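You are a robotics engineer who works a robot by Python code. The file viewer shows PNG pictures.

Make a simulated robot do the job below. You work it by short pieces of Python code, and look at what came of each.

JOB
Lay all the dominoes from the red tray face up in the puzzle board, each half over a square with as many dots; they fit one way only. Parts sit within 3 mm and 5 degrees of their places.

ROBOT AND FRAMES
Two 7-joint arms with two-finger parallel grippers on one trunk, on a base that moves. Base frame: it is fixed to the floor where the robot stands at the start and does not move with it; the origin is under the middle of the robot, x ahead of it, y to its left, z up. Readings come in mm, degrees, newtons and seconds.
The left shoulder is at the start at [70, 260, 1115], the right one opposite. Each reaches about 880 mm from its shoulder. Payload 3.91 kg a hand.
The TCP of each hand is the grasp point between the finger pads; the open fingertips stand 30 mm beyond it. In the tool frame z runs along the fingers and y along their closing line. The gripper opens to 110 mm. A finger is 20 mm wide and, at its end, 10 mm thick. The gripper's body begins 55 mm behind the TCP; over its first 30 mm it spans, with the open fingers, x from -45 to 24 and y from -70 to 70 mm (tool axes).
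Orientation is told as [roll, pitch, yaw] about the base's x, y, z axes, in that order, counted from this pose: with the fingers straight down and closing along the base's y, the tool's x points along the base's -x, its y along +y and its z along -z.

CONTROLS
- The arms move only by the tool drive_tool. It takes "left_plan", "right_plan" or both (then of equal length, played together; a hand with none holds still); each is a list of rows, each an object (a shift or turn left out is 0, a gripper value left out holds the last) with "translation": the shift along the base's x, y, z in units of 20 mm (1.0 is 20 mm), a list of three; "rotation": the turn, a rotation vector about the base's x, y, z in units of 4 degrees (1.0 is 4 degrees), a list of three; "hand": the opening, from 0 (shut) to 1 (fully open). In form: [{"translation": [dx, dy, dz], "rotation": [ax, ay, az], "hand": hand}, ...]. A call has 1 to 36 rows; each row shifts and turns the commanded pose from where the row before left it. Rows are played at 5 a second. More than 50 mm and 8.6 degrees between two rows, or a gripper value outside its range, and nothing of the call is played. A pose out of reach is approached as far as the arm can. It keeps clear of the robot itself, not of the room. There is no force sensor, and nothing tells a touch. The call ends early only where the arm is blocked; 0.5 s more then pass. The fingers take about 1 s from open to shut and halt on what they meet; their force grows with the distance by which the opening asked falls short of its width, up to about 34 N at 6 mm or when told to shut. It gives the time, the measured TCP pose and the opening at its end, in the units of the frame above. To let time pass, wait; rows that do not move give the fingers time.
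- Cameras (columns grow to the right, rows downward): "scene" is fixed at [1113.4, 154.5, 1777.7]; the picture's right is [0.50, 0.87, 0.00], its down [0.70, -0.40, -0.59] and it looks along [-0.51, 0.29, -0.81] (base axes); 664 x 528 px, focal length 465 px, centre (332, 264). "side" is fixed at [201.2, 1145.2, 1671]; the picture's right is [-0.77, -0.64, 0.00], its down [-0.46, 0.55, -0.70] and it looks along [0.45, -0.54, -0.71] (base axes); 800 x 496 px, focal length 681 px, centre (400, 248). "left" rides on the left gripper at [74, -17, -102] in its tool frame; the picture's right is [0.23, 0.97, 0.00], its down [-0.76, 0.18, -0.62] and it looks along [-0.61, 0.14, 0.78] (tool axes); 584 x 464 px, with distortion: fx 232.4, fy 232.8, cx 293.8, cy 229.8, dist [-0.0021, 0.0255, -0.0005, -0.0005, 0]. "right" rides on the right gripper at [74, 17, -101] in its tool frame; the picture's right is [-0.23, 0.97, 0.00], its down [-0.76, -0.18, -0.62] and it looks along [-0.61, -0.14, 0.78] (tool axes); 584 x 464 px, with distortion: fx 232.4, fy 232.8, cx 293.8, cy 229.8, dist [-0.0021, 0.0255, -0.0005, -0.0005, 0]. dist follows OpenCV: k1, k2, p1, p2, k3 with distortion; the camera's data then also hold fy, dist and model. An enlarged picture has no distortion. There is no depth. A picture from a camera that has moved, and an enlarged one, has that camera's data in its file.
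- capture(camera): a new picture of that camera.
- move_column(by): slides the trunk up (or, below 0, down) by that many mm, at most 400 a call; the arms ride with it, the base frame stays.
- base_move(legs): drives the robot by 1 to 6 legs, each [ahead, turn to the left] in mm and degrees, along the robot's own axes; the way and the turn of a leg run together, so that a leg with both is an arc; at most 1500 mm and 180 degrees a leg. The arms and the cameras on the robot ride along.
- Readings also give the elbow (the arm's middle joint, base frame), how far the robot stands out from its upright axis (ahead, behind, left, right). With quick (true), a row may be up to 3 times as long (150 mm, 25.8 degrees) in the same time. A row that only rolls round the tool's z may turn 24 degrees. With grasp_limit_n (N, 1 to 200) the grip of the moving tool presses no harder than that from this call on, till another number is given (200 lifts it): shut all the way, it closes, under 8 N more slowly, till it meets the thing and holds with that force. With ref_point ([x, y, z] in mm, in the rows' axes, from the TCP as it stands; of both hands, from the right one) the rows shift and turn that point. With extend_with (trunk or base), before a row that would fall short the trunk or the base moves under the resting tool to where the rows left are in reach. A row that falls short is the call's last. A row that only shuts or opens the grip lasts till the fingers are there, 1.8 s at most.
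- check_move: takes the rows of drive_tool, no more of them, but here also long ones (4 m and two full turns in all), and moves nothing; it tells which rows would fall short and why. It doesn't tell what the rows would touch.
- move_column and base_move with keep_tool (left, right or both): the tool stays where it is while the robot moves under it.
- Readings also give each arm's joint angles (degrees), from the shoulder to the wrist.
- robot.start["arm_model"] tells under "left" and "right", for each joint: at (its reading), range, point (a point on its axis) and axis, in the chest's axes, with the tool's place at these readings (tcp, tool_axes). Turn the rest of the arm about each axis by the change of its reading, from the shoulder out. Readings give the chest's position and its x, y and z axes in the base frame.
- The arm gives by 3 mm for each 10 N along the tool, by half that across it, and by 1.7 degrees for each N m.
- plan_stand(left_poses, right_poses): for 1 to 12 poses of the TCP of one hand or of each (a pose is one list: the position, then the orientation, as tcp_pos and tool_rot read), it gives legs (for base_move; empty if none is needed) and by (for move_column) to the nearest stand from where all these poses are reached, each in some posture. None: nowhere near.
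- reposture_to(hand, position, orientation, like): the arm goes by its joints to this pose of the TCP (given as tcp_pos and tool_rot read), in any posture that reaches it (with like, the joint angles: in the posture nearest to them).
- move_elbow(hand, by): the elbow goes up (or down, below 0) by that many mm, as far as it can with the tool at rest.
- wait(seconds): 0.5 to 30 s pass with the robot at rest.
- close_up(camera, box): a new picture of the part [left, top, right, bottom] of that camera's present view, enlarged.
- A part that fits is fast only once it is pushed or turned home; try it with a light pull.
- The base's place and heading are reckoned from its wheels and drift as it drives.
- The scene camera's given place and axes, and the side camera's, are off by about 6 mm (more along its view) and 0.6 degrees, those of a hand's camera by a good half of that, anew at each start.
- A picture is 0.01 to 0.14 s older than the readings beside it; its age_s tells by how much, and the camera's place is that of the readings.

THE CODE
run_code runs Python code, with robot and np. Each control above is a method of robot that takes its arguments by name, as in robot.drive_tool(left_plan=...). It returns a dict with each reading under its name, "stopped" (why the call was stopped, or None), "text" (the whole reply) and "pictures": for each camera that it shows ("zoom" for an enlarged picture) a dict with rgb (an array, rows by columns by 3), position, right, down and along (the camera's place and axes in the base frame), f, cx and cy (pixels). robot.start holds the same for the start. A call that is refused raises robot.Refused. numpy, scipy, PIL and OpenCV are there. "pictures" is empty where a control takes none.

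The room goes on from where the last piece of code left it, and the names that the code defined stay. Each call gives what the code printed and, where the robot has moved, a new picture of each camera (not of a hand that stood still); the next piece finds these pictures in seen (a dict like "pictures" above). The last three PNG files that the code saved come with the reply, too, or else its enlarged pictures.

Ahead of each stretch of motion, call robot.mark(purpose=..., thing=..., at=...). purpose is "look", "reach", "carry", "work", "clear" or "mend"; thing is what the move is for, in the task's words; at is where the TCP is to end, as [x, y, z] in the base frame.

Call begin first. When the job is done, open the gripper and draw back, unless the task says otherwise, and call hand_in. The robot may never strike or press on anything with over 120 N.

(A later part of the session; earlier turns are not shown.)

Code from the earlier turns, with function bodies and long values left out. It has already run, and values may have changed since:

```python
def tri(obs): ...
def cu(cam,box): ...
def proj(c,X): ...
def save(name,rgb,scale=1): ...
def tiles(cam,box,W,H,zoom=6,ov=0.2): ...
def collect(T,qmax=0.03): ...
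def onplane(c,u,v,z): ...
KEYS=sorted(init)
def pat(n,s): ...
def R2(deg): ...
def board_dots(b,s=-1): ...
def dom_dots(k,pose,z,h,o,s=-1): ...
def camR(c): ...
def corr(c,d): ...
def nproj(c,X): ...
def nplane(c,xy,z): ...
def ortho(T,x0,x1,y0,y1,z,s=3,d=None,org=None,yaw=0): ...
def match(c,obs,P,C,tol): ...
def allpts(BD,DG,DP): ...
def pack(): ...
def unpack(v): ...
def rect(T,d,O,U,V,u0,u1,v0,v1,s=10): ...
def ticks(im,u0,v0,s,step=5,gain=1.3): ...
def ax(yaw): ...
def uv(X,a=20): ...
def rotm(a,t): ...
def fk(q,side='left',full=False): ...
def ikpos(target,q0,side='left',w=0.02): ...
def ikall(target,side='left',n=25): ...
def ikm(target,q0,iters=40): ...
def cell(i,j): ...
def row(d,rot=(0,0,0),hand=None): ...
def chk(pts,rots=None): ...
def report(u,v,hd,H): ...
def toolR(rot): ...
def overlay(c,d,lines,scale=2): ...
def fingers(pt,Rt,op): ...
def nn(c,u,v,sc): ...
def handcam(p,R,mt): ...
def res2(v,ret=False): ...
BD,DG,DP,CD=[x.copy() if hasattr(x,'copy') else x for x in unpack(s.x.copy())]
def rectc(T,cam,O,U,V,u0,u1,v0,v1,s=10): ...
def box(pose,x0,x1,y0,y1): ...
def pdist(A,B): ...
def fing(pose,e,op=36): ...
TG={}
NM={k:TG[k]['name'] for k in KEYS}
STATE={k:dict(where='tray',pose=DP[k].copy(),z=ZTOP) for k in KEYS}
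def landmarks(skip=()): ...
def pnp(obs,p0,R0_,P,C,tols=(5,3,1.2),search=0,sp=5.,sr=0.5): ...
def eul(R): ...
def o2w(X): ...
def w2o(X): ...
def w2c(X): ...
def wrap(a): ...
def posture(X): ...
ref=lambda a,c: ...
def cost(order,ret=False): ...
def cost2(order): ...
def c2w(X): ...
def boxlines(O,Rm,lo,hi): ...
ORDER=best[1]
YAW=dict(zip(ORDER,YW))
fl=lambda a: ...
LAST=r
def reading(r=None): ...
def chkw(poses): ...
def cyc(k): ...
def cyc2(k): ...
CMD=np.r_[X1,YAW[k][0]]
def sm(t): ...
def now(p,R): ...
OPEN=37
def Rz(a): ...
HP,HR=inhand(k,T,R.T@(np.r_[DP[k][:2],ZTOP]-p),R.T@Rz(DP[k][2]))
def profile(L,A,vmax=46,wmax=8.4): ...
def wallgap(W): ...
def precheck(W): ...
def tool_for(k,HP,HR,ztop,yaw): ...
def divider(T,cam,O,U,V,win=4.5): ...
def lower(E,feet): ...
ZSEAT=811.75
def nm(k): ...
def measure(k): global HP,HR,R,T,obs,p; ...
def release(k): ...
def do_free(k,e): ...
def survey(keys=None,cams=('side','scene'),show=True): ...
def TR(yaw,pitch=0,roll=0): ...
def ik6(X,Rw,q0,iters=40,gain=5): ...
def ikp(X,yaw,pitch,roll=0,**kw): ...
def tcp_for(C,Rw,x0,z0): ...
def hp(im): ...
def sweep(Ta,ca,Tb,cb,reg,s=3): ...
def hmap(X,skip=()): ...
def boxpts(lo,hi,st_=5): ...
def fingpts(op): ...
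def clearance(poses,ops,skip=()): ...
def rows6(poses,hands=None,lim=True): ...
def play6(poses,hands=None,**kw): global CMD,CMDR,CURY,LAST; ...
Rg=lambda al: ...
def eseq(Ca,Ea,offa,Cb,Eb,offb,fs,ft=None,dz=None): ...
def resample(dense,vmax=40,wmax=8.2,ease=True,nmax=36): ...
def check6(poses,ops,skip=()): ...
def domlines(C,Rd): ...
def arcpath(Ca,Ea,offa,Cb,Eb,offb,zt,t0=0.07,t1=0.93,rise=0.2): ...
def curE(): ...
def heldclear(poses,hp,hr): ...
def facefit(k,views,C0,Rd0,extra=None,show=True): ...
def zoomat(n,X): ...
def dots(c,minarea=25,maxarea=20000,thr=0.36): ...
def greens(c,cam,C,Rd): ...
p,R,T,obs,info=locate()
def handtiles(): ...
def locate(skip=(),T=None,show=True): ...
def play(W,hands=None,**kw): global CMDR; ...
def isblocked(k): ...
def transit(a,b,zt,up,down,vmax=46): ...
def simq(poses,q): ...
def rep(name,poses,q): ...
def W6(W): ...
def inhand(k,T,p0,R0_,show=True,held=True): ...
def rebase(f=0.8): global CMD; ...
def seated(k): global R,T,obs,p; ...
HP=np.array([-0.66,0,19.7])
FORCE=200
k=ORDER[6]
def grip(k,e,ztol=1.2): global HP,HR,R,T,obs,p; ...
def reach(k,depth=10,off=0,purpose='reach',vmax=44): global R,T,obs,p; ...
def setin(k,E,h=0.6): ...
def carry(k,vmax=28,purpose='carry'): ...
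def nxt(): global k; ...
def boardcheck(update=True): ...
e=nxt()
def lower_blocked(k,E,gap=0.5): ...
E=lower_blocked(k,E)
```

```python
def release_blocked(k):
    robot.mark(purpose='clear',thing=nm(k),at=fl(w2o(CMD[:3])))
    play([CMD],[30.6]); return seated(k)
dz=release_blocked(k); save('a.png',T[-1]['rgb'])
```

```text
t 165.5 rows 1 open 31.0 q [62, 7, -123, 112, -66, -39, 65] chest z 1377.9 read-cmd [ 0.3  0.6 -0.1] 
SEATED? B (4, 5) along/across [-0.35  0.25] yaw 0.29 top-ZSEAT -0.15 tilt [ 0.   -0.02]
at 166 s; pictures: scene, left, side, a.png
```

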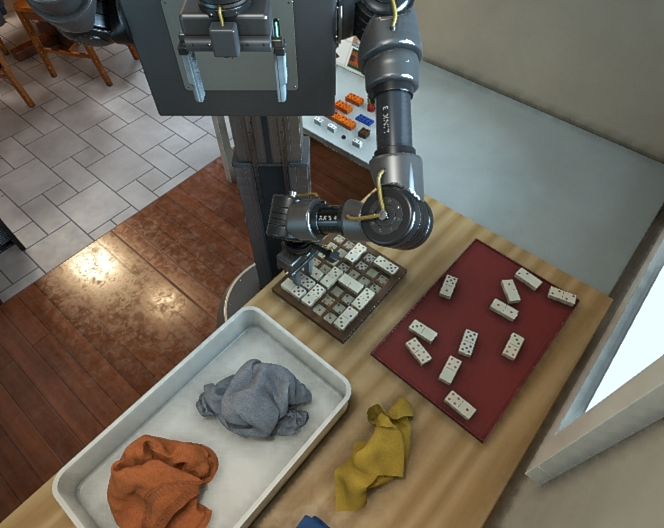

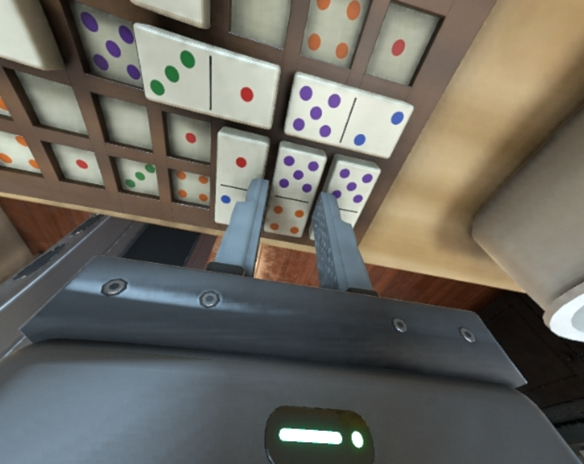

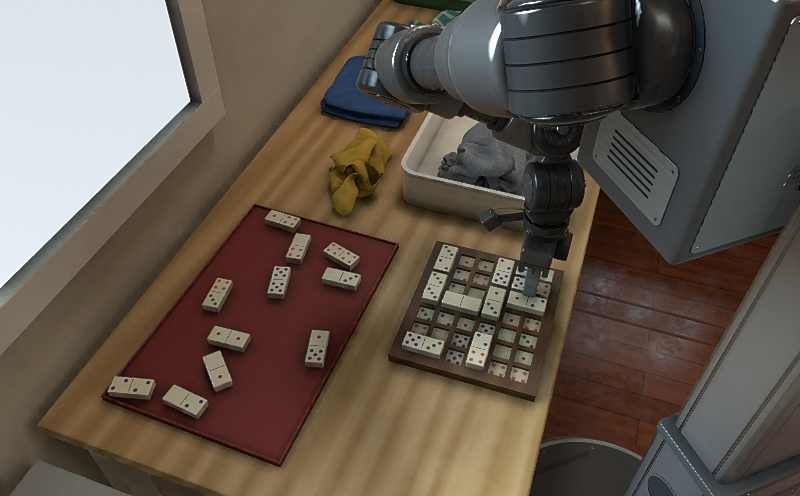

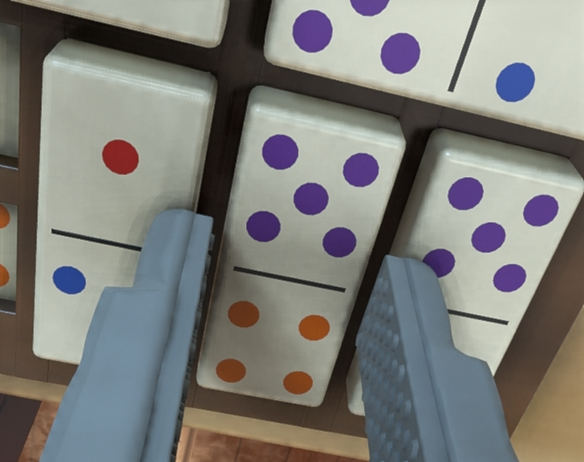

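```python
def cycle():
    e=nxt(); assert np.abs(e[:2]).max()<3,e
    grip(k,e); E=carry(k)
    if isblocked(k):
        assert np.linalg.norm(E[:2])<3,E
        E=lower_blocked(k,E); assert np.linalg.norm(E[:2])<1.3 and abs(E[3])<1,E
        dz=release_blocked(k); assert abs(dz)<0.8,dz
    else: setin(k,E)
    save('a.png',T[-1]['rgb'])
cycle()
```

```text
NEXT G (4, 4) free
t 169.1 rows 16 open 36.6 q [70, 41, -123, 84, -43, -10, -15] chest z 1379.0 read-cmd [1.  0.4 0.1] 
  hand [808.37 564.59 822.51] [   0.11   -0.35 -177.56] vs reading [-0.36 -0.91 -0.78] n 16 rms 0.020 sd [0.04 0.03 0.05]
pick err [-0.39 -0.38 -0.53  0.08]
t 169.6 rows 1 open 26.6 q [70, 41, -123, 84, -43, -10, -15] chest z 1379.0 read-cmd [ 0.5 -0.6 -1.3] 
  hand [807.77 565.1  822.33] [   0.14   -0.25 -177.57] vs reading [-0.46  0.6   0.45] n 9 rms 0.008 sd [0.05 0.04 0.15]
  in hand [ 0.99 -0.02 18.9 ] tilt [-0.53  0.03] change [-0.09 -0.02 -0.09 -0.11  0.28  0.01] n 8 2 rms 0.016
t 174.2 rows 21 open 26.6 q [50, 17, -133, 128, -73, -64, 77] chest z 1378.7 read-cmd [ 1.  -1.2 -0.2] 
  in hand [ 0.91 -0.01 19.06] tilt [-0.3   0.08] change [-0.08  0.    0.16  0.05 -0.23  0.08] n 8 2 rms 0.019
  hand [446.39 582.26 841.11] [   0.13   -0.14 -159.6 ] vs reading [-0.25  1.6   0.13] n 29 rms 0.046 sd [0.04 0.03 0.09]
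OFFSET along/across [ 0.79 -0.01] yaw -0.41 above seat 10.30 tips above seated tops -0.64 tilt [-0.17 -0.01] true-cmd [ 0.8   0.36 -0.03 -0.34]
t 175.3 rows 4 open 26.6 q [48, 19, -132, 126, -69, -64, 71] chest z 1378.7 read-cmd [ 0.3 -1.8  0.4] 
  in hand [ 0.91 -0.01 19.06] tilt [-0.28  0.1 ] change [-0.    0.    0.    0.03 -0.02  0.01] n 8 2 rms 0.024
  hand [445.21 581.56 832.16] [   0.15   -0.15 -159.06] vs reading [-0.13  1.69  0.28] n 26 rms 0.051 sd [0.03 0.02 0.09]
OFFSET along/across [-0.58 -0.24] yaw 0.13 above seat 1.35 tips above seated tops -9.59 tilt [-0.14 -0.01] true-cmd [ 0.2  -0.12  0.72 -0.08]
t 175.8 rows 1 open 37.0 q [48, 19, -131, 126, -69, -64, 71] chest z 1378.7 read-cmd [ 0.4 -1.7  0.2] 
SEATED? G (4, 4) along/across [-0.42 -0.25] yaw 0.15 top-ZSEAT 0.16 tilt [ 0.04 -0.11]
at 176 s; pictures: scene, left, side, a.png
```

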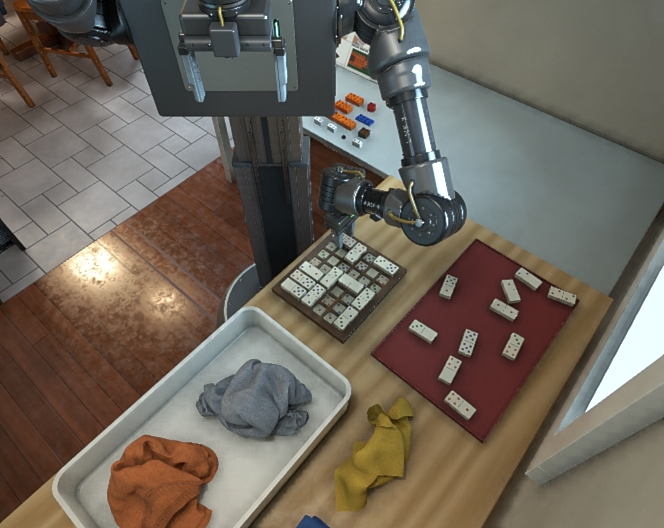

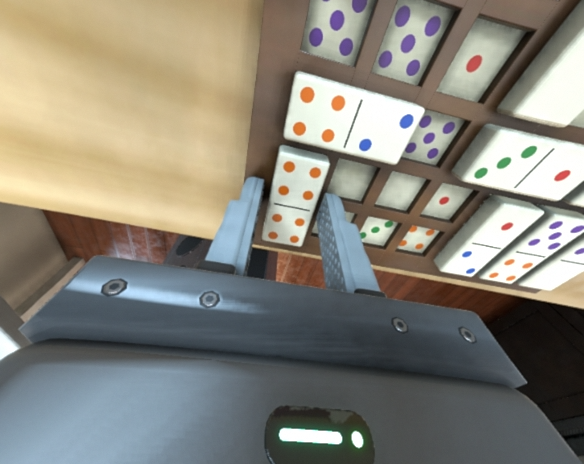

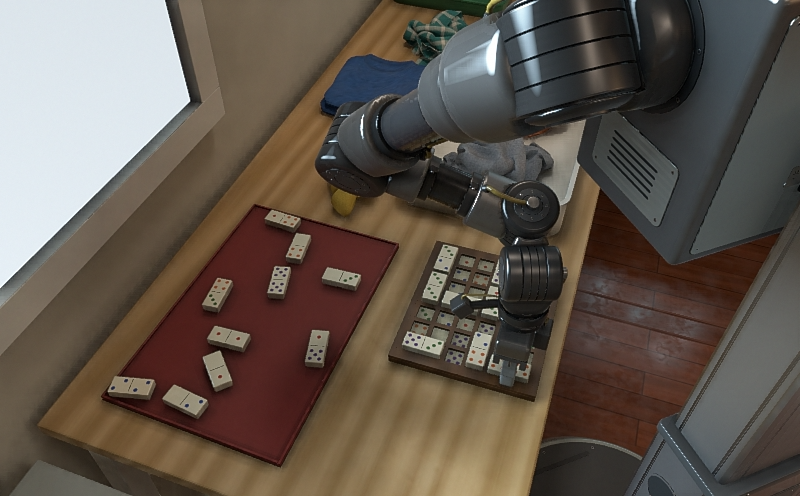

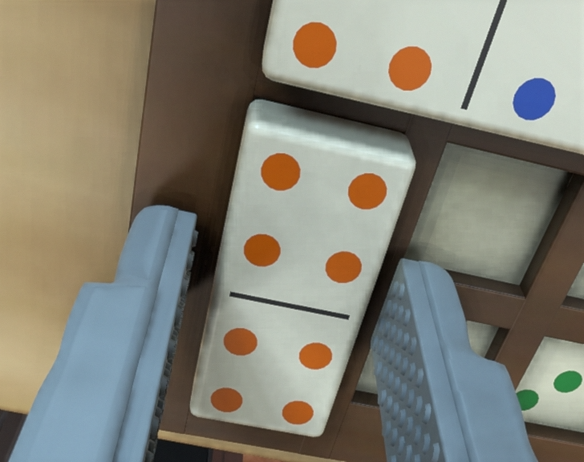

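```python
cycle()
```

```text
NEXT E (0, 3) free
t 179.4 rows 16 open 37.0 q [65, 48, -116, 92, -45, -18, 2] chest z 1380.1 read-cmd [ 0.2 -0.5 -1.3] 
  hand [771.82 604.6  822.7 ] [  -0.17   -0.09 -157.57] vs reading [0.57 0.2  0.82] n 6 rms 0.014 sd [0.05 0.04 0.05]
pick err [-0.22 -0.25 -0.34 -0.11]
t 179.9 rows 1 open 26.8 q [65, 49, -116, 93, -45, -18, 2] chest z 1380.2 read-cmd [0.1 1.5 0.9] 
  hand [771.28 605.09 823.3 ] [  -0.25   -0.   -157.57] vs reading [ 0.11 -1.32 -0.78] n 3 rms 0.003 sd [0.13 0.11 0.21]
  in hand [ 0.69 -0.03 20.22] tilt [ 0.04 -0.1 ] change [ 0.07 -0.03  0.26  0.16 -0.04 -0.1 ] n 3 2 rms 0.023
t 184.1 rows 19 open 26.8 q [56, 12, -129, 124, -70, -53, 74] chest z 1379.5 read-cmd [-0.1 -0.1 -0.7] 
  in hand [ 0.67 -0.03 20.24] tilt [ 0.09 -0.08] change [-0.02 -0.    0.02  0.02 -0.04  0.05] n 3 2 rms 0.023
  hand [469.91 518.33 842.2 ] [   0.13   -0.01 -159.5 ] vs reading [0.07 0.06 0.41] n 47 rms 0.052 sd [0.02 0.02 0.03]
OFFSET along/across [0.1  0.08] yaw -0.17 above seat 10.21 tips above seated tops 0.45 tilt [0.01 0.23] true-cmd [-0.06 -0.   -0.28 -0.12]
t 185.1 rows 4 open 26.8 q [55, 14, -129, 122, -67, -53, 70] chest z 1379.5 read-cmd [ 1.6 -0.7 -0.2] 
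  in hand [ 0.66 -0.03 20.24] tilt [ 0.1  -0.07] change [-0.01  0.    0.    0.01 -0.02  0.01] n 3 2 rms 0.021
  hand [470.09 518.48 832.97] [   0.14   -0.08 -159.48] vs reading [-1.54  0.73  0.29] n 41 rms 0.053 sd [0.02 0.02 0.03]
OFFSET along/across [-0.07  0.01] yaw -0.17 above seat 0.98 tips above seated tops -8.78 tilt [0.1  0.26] true-cmd [ 0.07  0.06  0.11 -0.22]
t 185.6 rows 1 open 37.0 q [55, 14, -129, 122, -67, -53, 69] chest z 1379.5 read-cmd [ 1.8 -0.8 -0.4] 
SEATED? E (0, 3) along/across [-0.25  0.03] yaw -0.15 top-ZSEAT -0.02 tilt [ 0.19 -0.14]
at 186 s; pictures: scene, left, side, a.png
```

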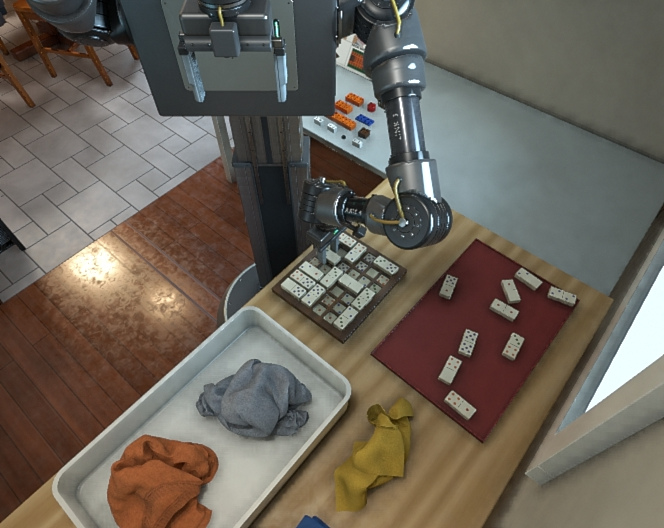

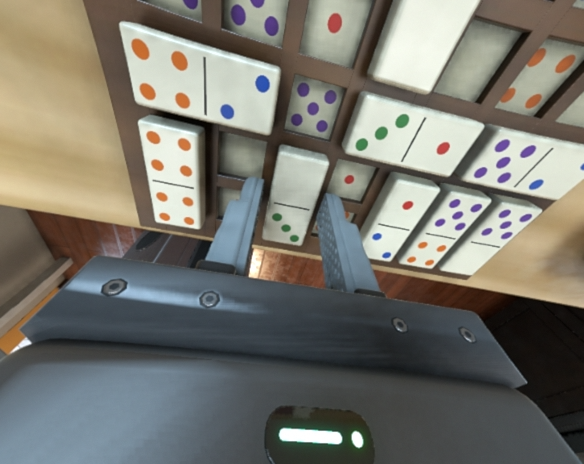

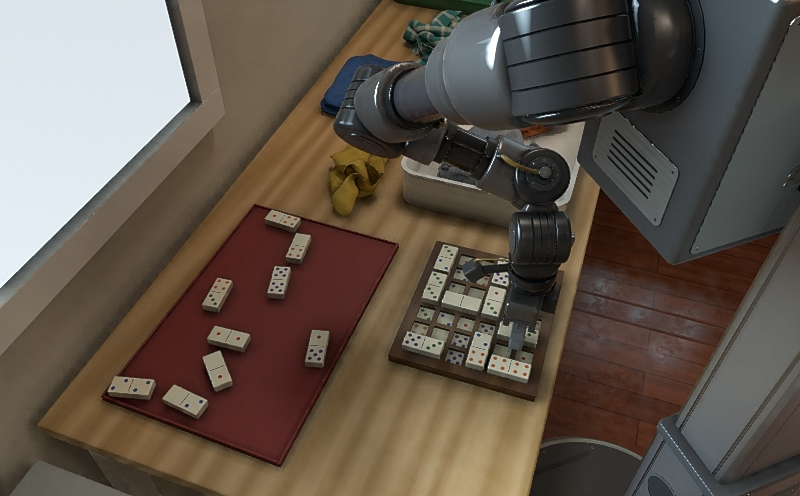

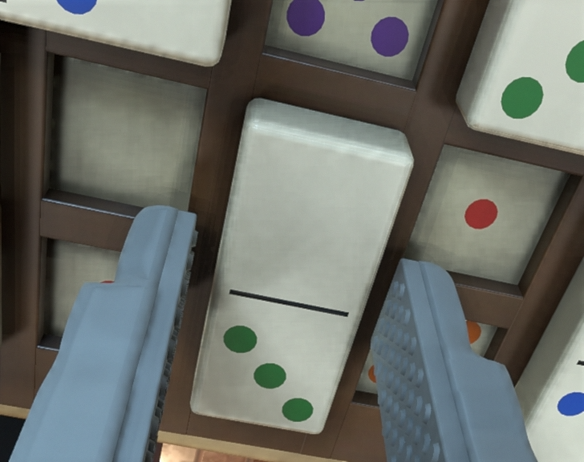

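```python
cycle()
```

```text
NEXT F (0, 1) blocked
t 189.8 rows 19 open 37.0 q [60, 73, -122, 81, -28, -1, -73] chest z 1380.0 read-cmd [ 0.9 -0.7  0.8] 
  hand [790.21 862.6  823.72] [  0.16  -0.23 156.3 ] vs reading [ 0.36  0.04 -1.26] n 11 rms 0.013 sd [0.03 0.04 0.03]
pick err [ 0.28 -0.59 -0.31 -0.12]
t 190.9 rows 1 open 26.9 q [60, 73, -122, 81, -28, -1, -73] chest z 1380.0 read-cmd [ 1.  -0.6  0.9] 
  hand [790.31 862.76 823.75] [  0.15  -0.22 156.29] vs reading [ 0.35  0.1  -1.33] n 10 rms 0.009 sd [0.03 0.05 0.03]
  in hand [-0.56  0.   20.62] tilt [-0.14  0.06] change [-0.12  0.    0.21 -0.1  -0.07 -0.19] n 1 2 rms 0.027
t 196.3 rows 25 open 26.9 q [54, 14, -131, 127, -72, -57, 77] chest z 1378.0 read-cmd [ 0.  -1.3 -0.2] 
  in hand [-0.54 -0.01 24.75] tilt [-0.26  0.03] change [ 0.03 -0.01  4.13 -0.03  0.12  0.36] n 1 2 rms 0.012
  hand [458.82 550.25 845.58] [  -0.27   -0.3  -159.42] vs reading [-0.27  0.9   0.5 ] n 41 rms 0.050 sd [0.03 0.02 0.04]
OFFSET along/across [0.5  0.05] yaw -0.32 above seat 9.08 tips above seated tops 3.83 tilt [ 0.14 -0.27] true-cmd [-0.27 -0.38  0.33  0.04]
t 197.6 rows 3 open 26.9 q [53, 15, -131, 127, -71, -58, 76] chest z 1378.0 read-cmd [ 0.4 -1.4  1.5] 
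  in hand [-0.57 -0.   24.8 ] tilt [-0.3   0.03] change [-0.03  0.    0.05 -0.01  0.04 -0.01] n 1 2 rms 0.011
  hand [458.59 550.66 842.89] [  -0.27   -0.32 -159.37] vs reading [-1.2   1.31 -0.5 ] n 39 rms 0.042 sd [0.03 0.02 0.04]
OFFSET along/across [ 0.59 -0.41] yaw -0.26 above seat 6.34 tips above seated tops 1.14 tilt [ 0.12 -0.28] true-cmd [-0.8  -0.12  0.97 -0.1 ]
t 198.4 rows 1 open 31.0 q [53, 14, -131, 127, -72, -58, 77] chest z 1378.0 read-cmd [ 0.2 -1.3  1.4] 
SEATED? F (0, 1) along/across [ 0.44 -0.33] yaw -0.33 top-ZSEAT -0.15 tilt [ 0.12 -0.1 ]
at 198 s; pictures: scene, left, side, a.png
```

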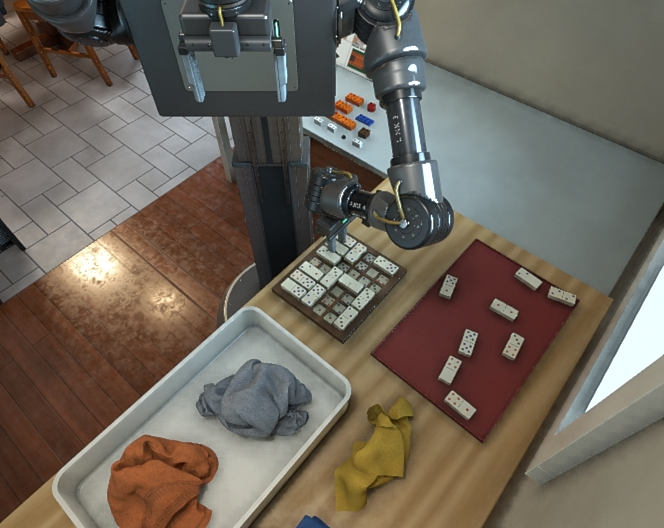

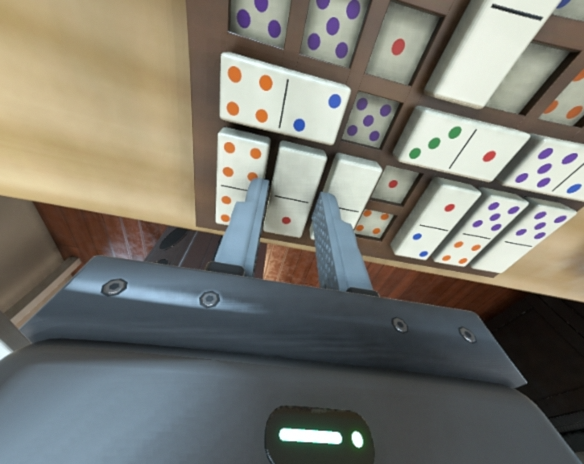

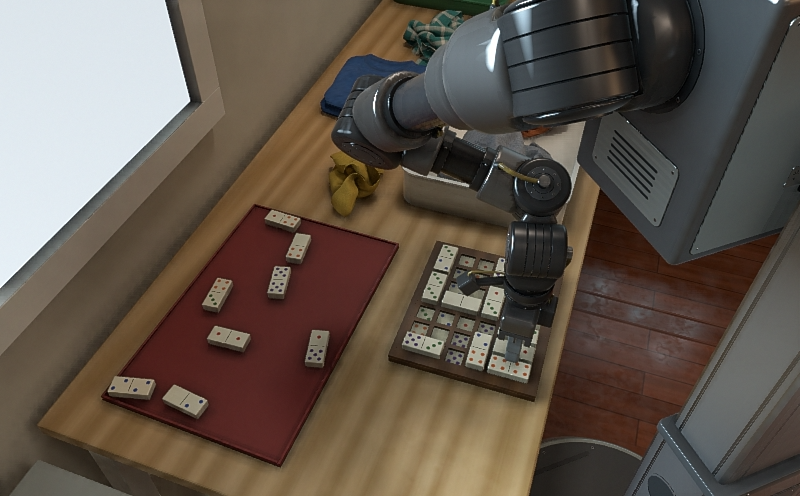

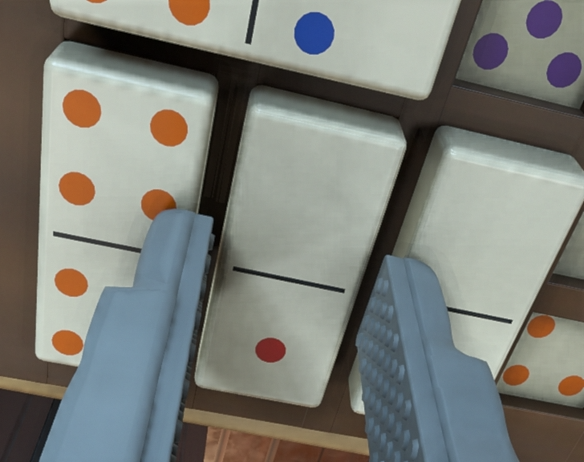

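```python
def nxt():
    global k
    k=[j for j in ORDER if STATE[j]['where']=='tray'][0]; b=isblocked(k); print('NEXT',NM[k],k,'blocked' if b else 'free')
    return reach(k,10.6)
cycle()
```

```text
NEXT L (1, 1) free
t 202.4 rows 18 open 36.6 q [60, 67, -117, 78, -35, -2, -24] chest z 1378.5 read-cmd [ 0.2 -0.5 -0.1] 
  hand [823.02 812.14 822.52] [  -0.14   -0.2  -156.8 ] vs reading [ 0.97  0.45 -0.27] n 18 rms 0.010 sd [0.03 0.03 0.02]
pick err [ 0.21  0.   -0.22 -0.01]
t 203.0 rows 1 open 26.7 q [60, 67, -117, 78, -35, -2, -24] chest z 1378.5 read-cmd [-0.7 -1.4 -0.3] 
  hand [822.79 811.48 822.26] [  -0.12   -0.17 -156.8 ] vs reading [ 1.66  0.68 -0.33] n 16 rms 0.012 sd [0.05 0.05 0.03]
  in hand [-0.   -0.02 19.  ] tilt [-0.12 -0.  ] change [-0.33 -0.02  0.08  0.12 -0.06 -0.02] n 2 2 rms 0.009
t 208.2 rows 24 open 26.7 q [62, 21, -112, 103, -64, -32, 40] chest z 1380.1 read-cmd [-0.1 -0.8 -1.8] 
  in hand [-0.07 -0.01 19.05] tilt [-0.23  0.03] change [-0.07  0.01  0.05  0.03  0.11  0.05] n 2 2 rms 0.013
  hand [613.47 427.28 840.76] [  -0.06    0.04 -159.17] vs reading [-0.72  0.7   1.28] n 27 rms 0.037 sd [0.02 0.02 0.05]
OFFSET along/across [-0.78  0.23] yaw 0.08 above seat 9.96 tips above seated tops -0.99 tilt [-0.22 -0.18] true-cmd [-0.81 -0.1  -0.49  0.12]
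t 209.3 rows 4 open 26.7 q [61, 21, -112, 102, -62, -33, 38] chest z 1380.1 read-cmd [-1.5  1.1  0.3] 
  in hand [-0.07 -0.   19.05] tilt [-0.26  0.02] change [-0.    0.    0.   -0.    0.03 -0.02] n 2 2 rms 0.008
  hand [613.5  427.82 832.15] [   0.02    0.04 -159.23] vs reading [ 0.09 -0.66 -0.03] n 26 rms 0.035 sd [0.02 0.02 0.05]
OFFSET along/across [-0.55  0.67] yaw 0.04 above seat 1.35 tips above seated tops -9.60 tilt [-0.28 -0.11] true-cmd [-1.43  0.39  0.26  0.12]
t 210.1 rows 1 open 36.6 q [61, 21, -112, 102, -62, -33, 38] chest z 1380.1 read-cmd [-1.2 -0.9  0.2] 
SEATED? L (1, 1) along/across [-0.41  0.59] yaw -0.00 top-ZSEAT -0.17 tilt [ 0.05 -0.06]
at 210 s; pictures: scene, left, side, a.png
```

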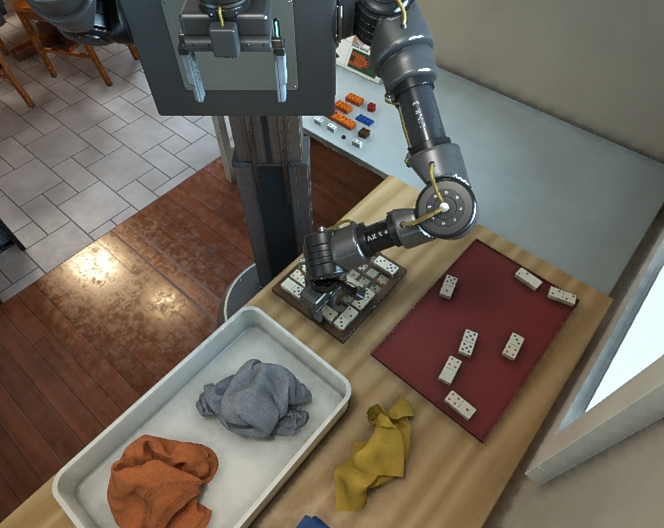

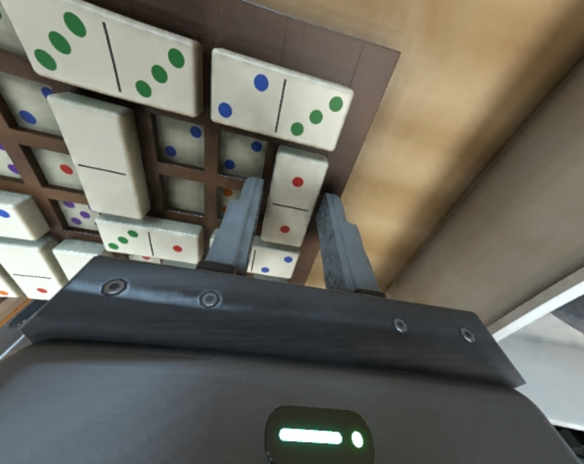

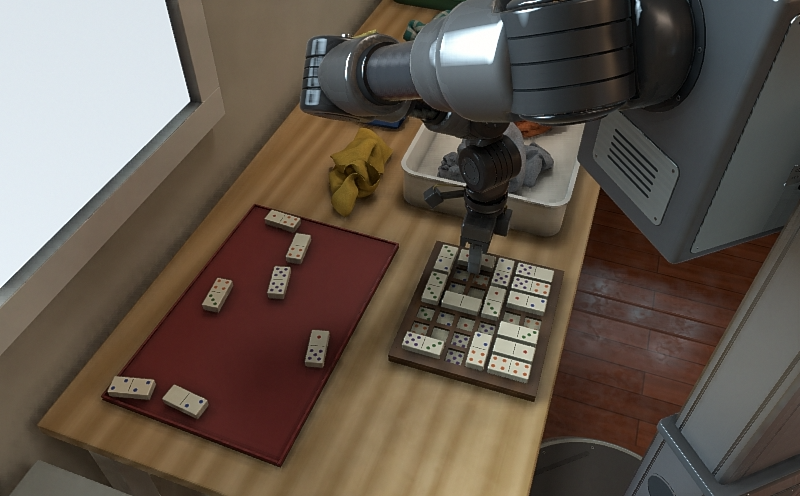

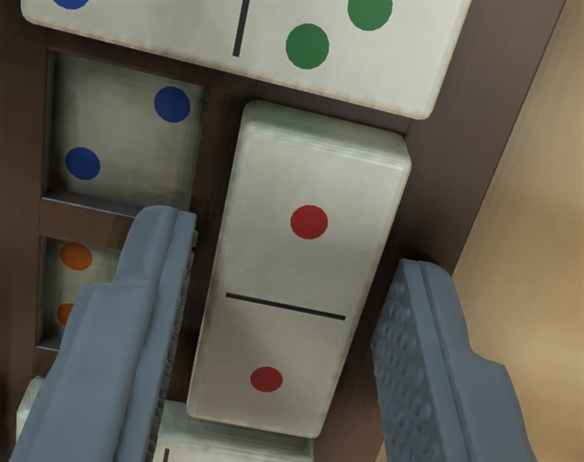

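```python
cycle()
```

```text
NEXT D (1, 4) blocked
t 214.5 rows 17 open 36.6 q [66, 27, -118, 34, -49, 16, -25] chest z 1377.4 read-cmd [1.2 1.  0.5] 
  hand [955.08 568.46 823.47] [   0.15    0.24 -163.18] vs reading [-0.19 -1.05  0.09] n 13 rms 0.033 sd [0.09 0.06 0.14]
pick err [0.06 0.07 0.73 0.27]
t 215.0 rows 1 open 26.9 q [66, 27, -118, 34, -49, 17, -25] chest z 1377.4 read-cmd [1.4 0.9 0.4] 
  hand [955.22 568.44 823.21] [   0.15    0.19 -163.19] vs reading [-0.25 -0.96 -0.07] n 8 rms 0.008 sd [0.27 0.1  0.27]
  in hand [-0.34 -0.03 19.83] tilt [0.08 0.13] change [-0.07 -0.03 -0.04 -0.02  0.11  0.31] n 5 2 rms 0.037
t 221.0 rows 25 open 26.9 q [58, 11, -125, 121, -70, -48, 72] chest z 1377.4 read-cmd [-0.9 -1.2  0.5] 
  in hand [-0.56  0.02 20.16] tilt [0.19 0.04] change [-0.21  0.05  0.33 -0.09 -0.11 -0.05] n 5 2 rms 0.028
  hand [482.43 487.21 845.03] [  -0.05   -0.3  -158.94] vs reading [ 0.36  1.55 -0.75] n 47 rms 0.058 sd [0.02 0.02 0.02]
OFFSET along/across [ 0.84 -0.52] yaw 0.08 above seat 13.12 tips above seated tops 3.28 tilt [0.49 0.09] true-cmd [-0.55  0.35 -0.22  0.03]
t 221.8 rows 3 open 26.9 q [58, 12, -125, 120, -70, -48, 71] chest z 1377.4 read-cmd [-1.8 -1.5 -0.1] 
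  in hand [-0.59  0.02 20.2 ] tilt [0.2  0.08] change [-0.03  0.    0.04  0.04 -0.01 -0.  ] n 5 2 rms 0.028
  hand [482.1  487.33 842.64] [  -0.06   -0.32 -158.93] vs reading [0.23 2.07 0.26] n 47 rms 0.057 sd [0.02 0.02 0.02]
OFFSET along/across [ 1.16 -0.76] yaw 0.09 above seat 10.70 tips above seated tops 0.89 tilt [0.54 0.05] true-cmd [-1.56  0.6   0.17  0.08]
Traceback (most recent call last):
  File "code86", line 1, in <module>
    cycle()
    ~~~~~^^
  File "code82", line 7, in cycle
    E=lower_blocked(k,E); assert np.linalg.norm(E[:2])<1.3 and abs(E[3])<1,E
                                 ^^^^^^^^^^^^^^^^^^^^^^^^^^^^^^^^^^^^^^^^^
AssertionError: [-1.35  0.3  10.7   0.09]
at 222 s; pictures: scene, left, side, 781_zoom.png, 782_zoom.png, 783_zoom.png
```

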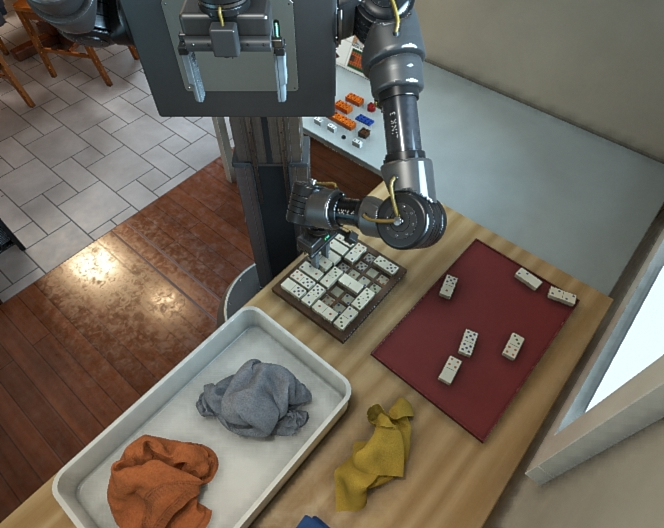

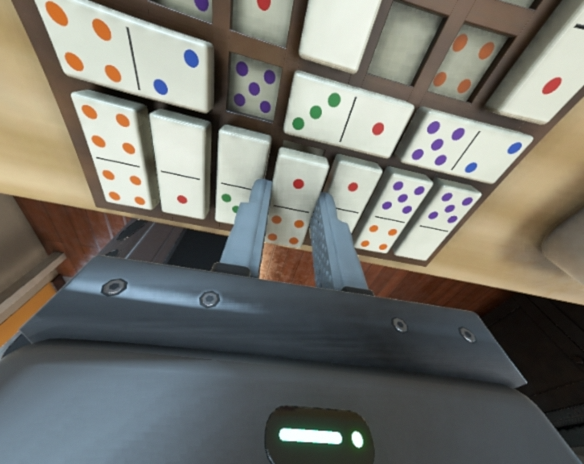

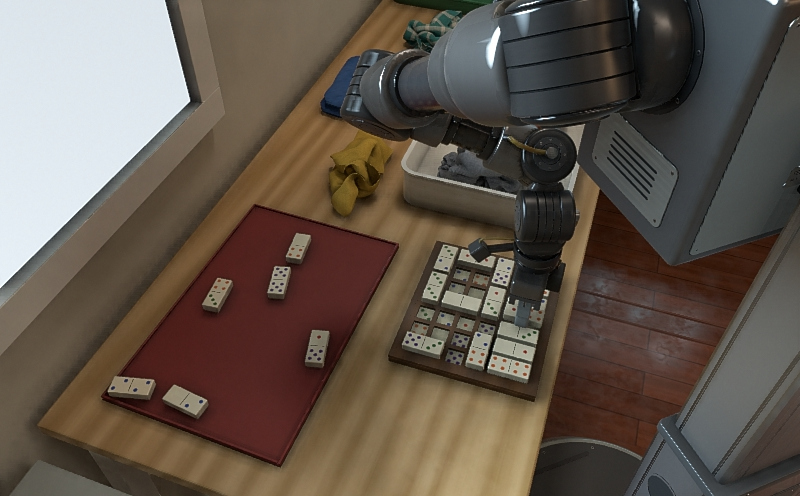

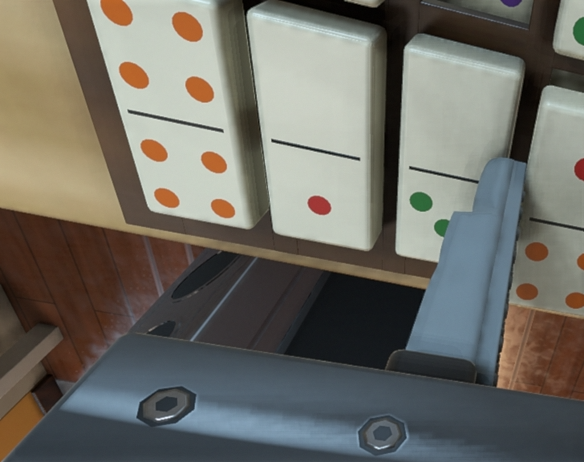

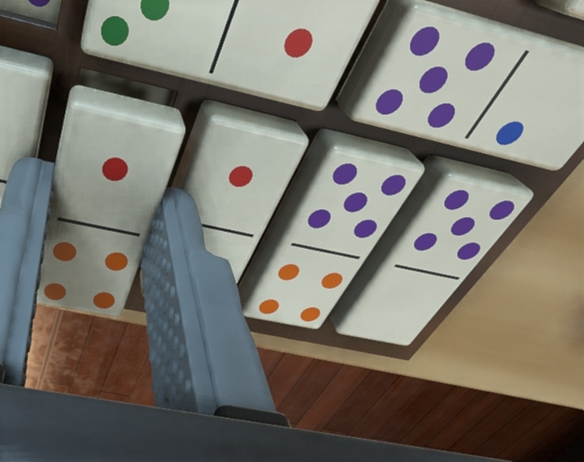

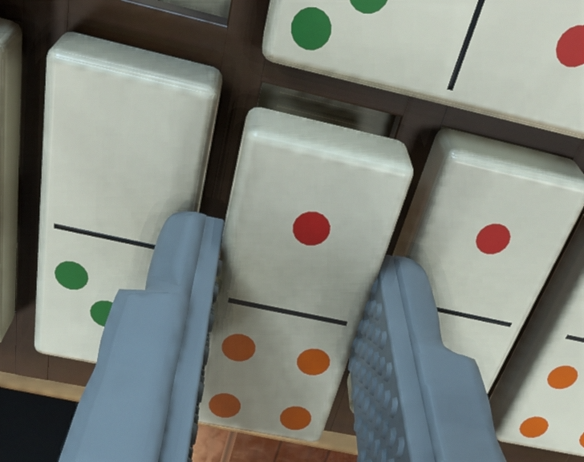

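```python
E=np.array([-1.35,0.3,10.7,0.09])
c=CMD-np.r_[0.8*E[:2],0,0]; play([c,c]); E=measure(k)
assert np.linalg.norm(E[:2])<1.3
dz=release_blocked(k); save('a.png',T[-1]['rgb'])
```

```text
t 222.3 rows 2 open 26.9 q [58, 12, -125, 120, -69, -48, 70] chest z 1377.4 read-cmd [-1.3  0.1 -0.1] 
  in hand [-0.57  0.02 20.18] tilt [0.19 0.08] change [ 0.01 -0.   -0.02 -0.01  0.01 -0.  ] n 5 2 rms 0.021
  hand [483.46 487.66 842.32] [  -0.06   -0.32 -158.97] vs reading [-0.01  1.11 -0.07] n 47 rms 0.058 sd [0.02 0.02 0.02]
OFFSET along/across [-0.25 -0.58] yaw 0.05 above seat 10.39 tips above seated tops 0.57 tilt [0.52 0.06] true-cmd [-1.27  1.17 -0.15  0.04]
t 223.0 rows 1 open 30.8 q [58, 12, -125, 120, -69, -48, 70] chest z 1377.4 read-cmd [-1.1  0.1 -0.2] 
SEATED? D (1, 4) along/across [ 0.   -0.09] yaw -0.75 top-ZSEAT -0.22 tilt [0.08 0.06]
at 223 s; pictures: scene, left, side, a.png
```

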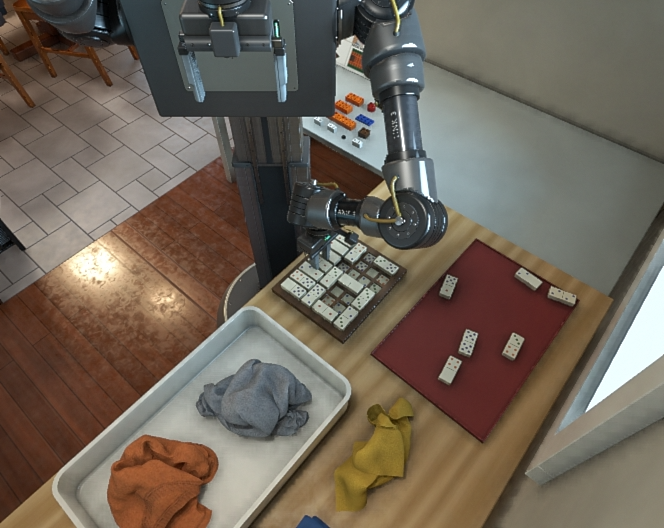

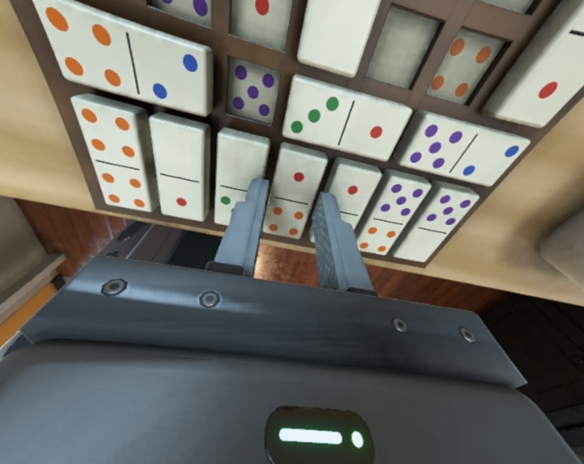

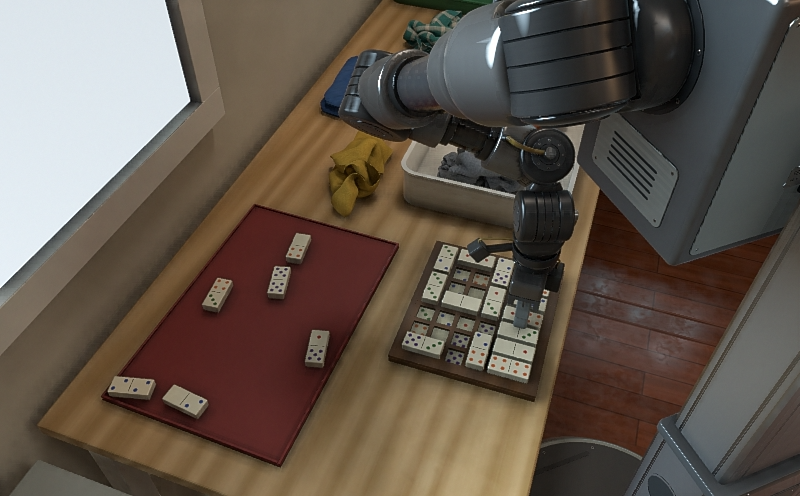

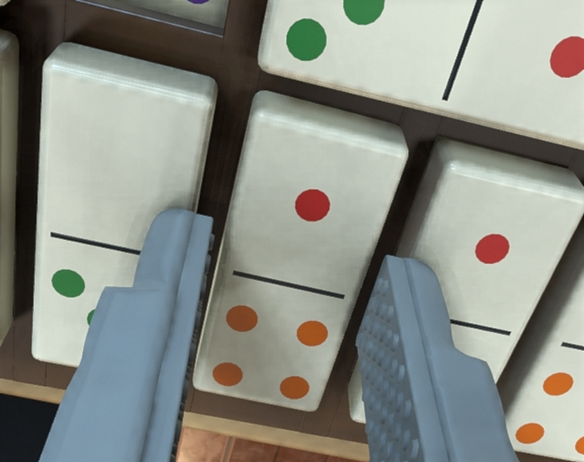

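```python
def cycle():
    e=nxt(); assert np.abs(e[:2]).max()<3,e
    grip(k,e); E=carry(k)
    if isblocked(k):
        assert np.linalg.norm(E[:2])<3,E
        E=lower_blocked(k,E)
        if np.abs(E[:2]@R2(BD[2])).max()>1.25:
            c=CMD-np.r_[0.8*E[:2],0,0]; play([c,c]); E=measure(k)
        assert np.abs(E[:2]@R2(BD[2])).max()<1.3 and abs(E[3])<1,E
        dz=release_blocked(k); assert abs(dz)<0.8,dz
    else: setin(k,E)
    save('a.png',T[-1]['rgb'])
cycle()
```

```text
NEXT U (3, 4) free
t 227.4 rows 20 open 36.7 q [66, 54, -123, 60, -37, 11, -109] chest z 1377.3 read-cmd [ 1.2 -1.6 -0.1] 
  hand [908.22 762.21 822.42] [ -0.03   0.08 115.96] vs reading [ 0.28  0.12 -0.36] n 13 rms 0.009 sd [0.04 0.06 0.09]
pick err [ 0.52 -1.41 -0.31  0.24]
t 228.0 rows 1 open 26.9 q [66, 54, -123, 59, -37, 11, -109] chest z 1377.3 read-cmd [ 1.5 -1.6 -0.1] 
  hand [908.48 762.2  822.64] [ -0.1    0.1  116.01] vs reading [ 0.24  0.11 -0.14] n 6 rms 0.005 sd [0.21 0.14 0.33]
  in hand [-1.69 -0.03 19.16] tilt [0.08 0.  ] change [-0.04 -0.03 -0.14  0.1   0.03  0.23] n 7 2 rms 0.018
t 234.2 rows 29 open 26.9 q [48, 48, -102, 119, -60, -45, 112] chest z 1378.8 read-cmd [-1.9 -1.1 -0.1] 
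  in hand [-1.68 -0.02 19.22] tilt [-0.02 -0.06] change [ 0.01  0.01  0.06 -0.07  0.09 -0.02] n 7 2 rms 0.022
  hand [606.36 590.08 841.19] [  0.13  -0.12 -68.87] vs reading [ 1.04  0.92 -0.09] n 38 rms 0.047 sd [0.03 0.02 0.05]
OFFSET along/across [0.06 0.8 ] yaw 0.19 above seat 10.23 tips above seated tops -0.56 tilt [-0.21  0.02] true-cmd [-0.89 -0.21 -0.21  0.17]
t 235.3 rows 4 open 26.9 q [47, 48, -102, 117, -58, -45, 110] chest z 1378.8 read-cmd [ 0.4 -1.  -0.6] 
  in hand [-1.67 -0.02 19.21] tilt [-0.03 -0.07] change [ 0.01 -0.   -0.01 -0.01  0.01  0.  ] n 7 2 rms 0.020
  hand [607.32 589.96 831.9 ] [  0.13  -0.14 -68.92] vs reading [-0.9   0.52  0.71] n 36 rms 0.051 sd [0.02 0.02 0.05]
OFFSET along/across [-0.39 -0.06] yaw 0.14 above seat 0.94 tips above seated tops -9.85 tilt [-0.23  0.03] true-cmd [-0.54 -0.52  0.11  0.26]
t 235.9 rows 1 open 36.8 q [47, 48, -102, 117, -58, -45, 110] chest z 1378.8 read-cmd [-1.  -1.1 -0.4] 
SEATED? U (3, 4) along/across [-0.45 -0.02] yaw -0.17 top-ZSEAT -0.09 tilt [-0.11 -0.1 ]
at 236 s; pictures: scene, left, side, a.png
```

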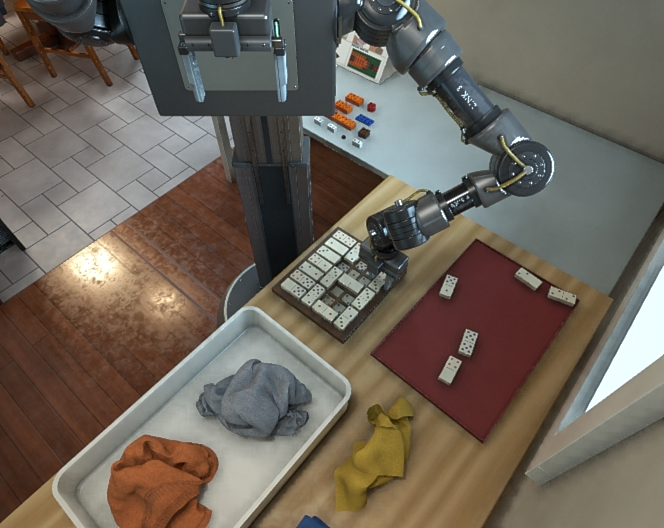

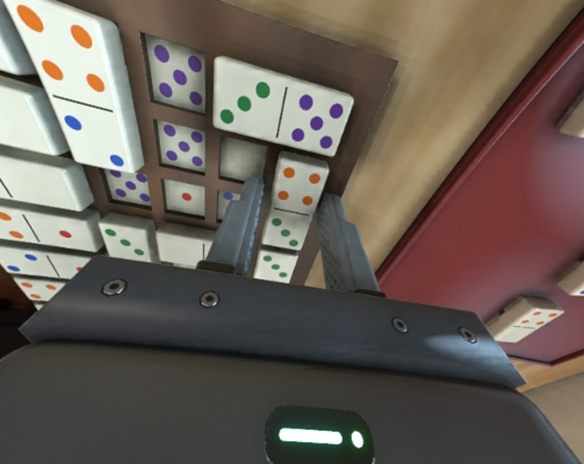

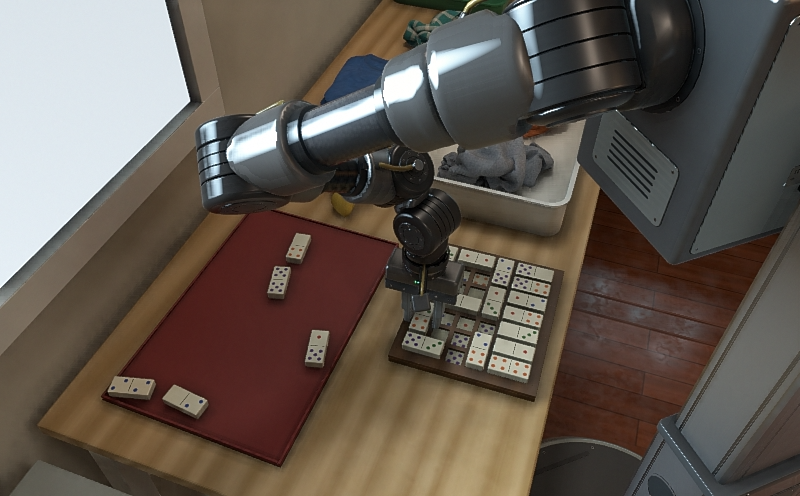

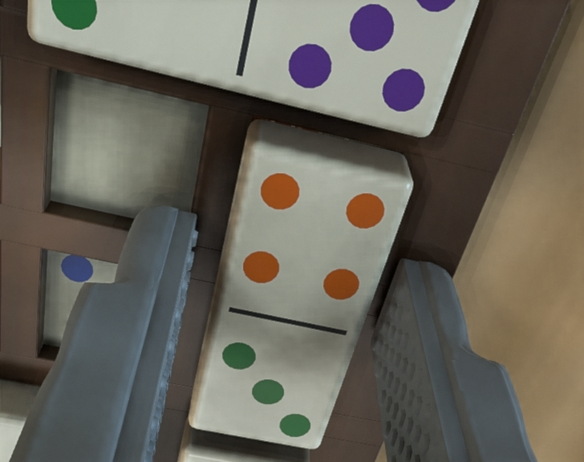

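```python
def grip(k,e,ztol=1.2):
    global p,R,T,obs,HP,HR
    W=[CMD]; H=[0]; st_=STATE[k]; pb=p.copy()
    if abs(e[2])>ztol:
        c=CMD-[0,0,e[2],0]; W=[c,c]; H=[OPEN,0]; pb[2]-=e[2]
    else: rebase(0.6)
    if len(W)==1: W=[CMD]
    g0=R.T@(np.r_[st_['pose'][:2],st_['z']]-pb); yw=ref(eul(R)[2],st_['pose'][2]); yw=yw if abs(yw-st_['pose'][2])<90 else ref(yw+180,st_['pose'][2]); r0=R.T@Rz(yw)
    play(W,H,grasp_limit_n=FORCE)
    T=handtiles()[-1:]
    HP,HR=inhand(k,T,g0*[1,0,1],r0,show=False); HP,HR=inhand(k,T,HP,HR)
    assert 24<LAST['left_opening']<28.5
    STATE[k]['where']='hand'
cycle()
```

```text
NEXT M (0, 4) blocked
t 239.3 rows 15 open 36.8 q [60, 43, -97, 65, -55, -8, 78] chest z 1377.7 read-cmd [ 2.3 -0.5 -0.8] 
  hand [881.85 598.97 822.85] [ -0.11   0.09 -62.15] vs reading [-0.86 -0.43  0.77] n 9 rms 0.006 sd [0.06 0.05 0.1 ]
pick err [ 0.47 -0.88  0.11  0.04]
t 240.1 rows 1 open 26.7 q [60, 43, -97, 64, -55, -8, 77] chest z 1377.7 read-cmd [ 1.6 -0.1 -1. ] 
  in hand [ 1.01 -0.02 19.35] tilt [ 0.08 -0.03] change [ 0. -0. -0.  0.  0. -0.] n 4 2 rms 0.016
t 246.8 rows 31 open 26.7 q [67, 21, -125, 114, -57, -36, -41] chest z 1377.2 read-cmd [-0.2 -0.8 -1.4] 
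  in hand [ 0.89 -0.   19.56] tilt [0.36 0.06] change [-0.12  0.02  0.21  0.09 -0.28  0.06] n 4 2 rms 0.020
  hand [579.99 468.94 845.44] [  0.08  -0.14 110.97] vs reading [ 0.25 -0.32  1.56] n 44 rms 0.048 sd [0.02 0.02 0.02]
OFFSET along/across [ 0.77 -0.38] yaw 0.19 above seat 14.13 tips above seated tops 3.69 tilt [ 0.2  -0.46] true-cmd [ 0.07 -1.13  0.19  0.25]
t 247.7 rows 3 open 26.7 q [66, 21, -125, 113, -57, -36, -41] chest z 1377.2 read-cmd [ 0.6 -2.6 -0.3] 
  in hand [ 0.89 -0.   19.57] tilt [0.37 0.06] change [-0.    0.    0.01  0.   -0.01  0.01] n 4 2 rms 0.018
  hand [579.89 469.13 842.29] [  0.1   -0.12 110.96] vs reading [-0.63  1.07  0.51] n 43 rms 0.048 sd [0.02 0.02 0.02]
OFFSET along/across [ 0.57 -0.41] yaw 0.18 above seat 10.97 tips above seated tops 0.54 tilt [ 0.21 -0.45] true-cmd [-0.08 -1.54  0.23  0.36]
t 248.4 rows 1 open 30.7 q [66, 21, -125, 113, -57, -36, -42] chest z 1377.2 read-cmd [ 0.7 -2.6 -0.4] 
SEATED? M (0, 4) along/across [-0.7   0.53] yaw 0.26 top-ZSEAT -0.35 tilt [-0.1  -0.45]
at 248 s; pictures: scene, left, side, a.png
```

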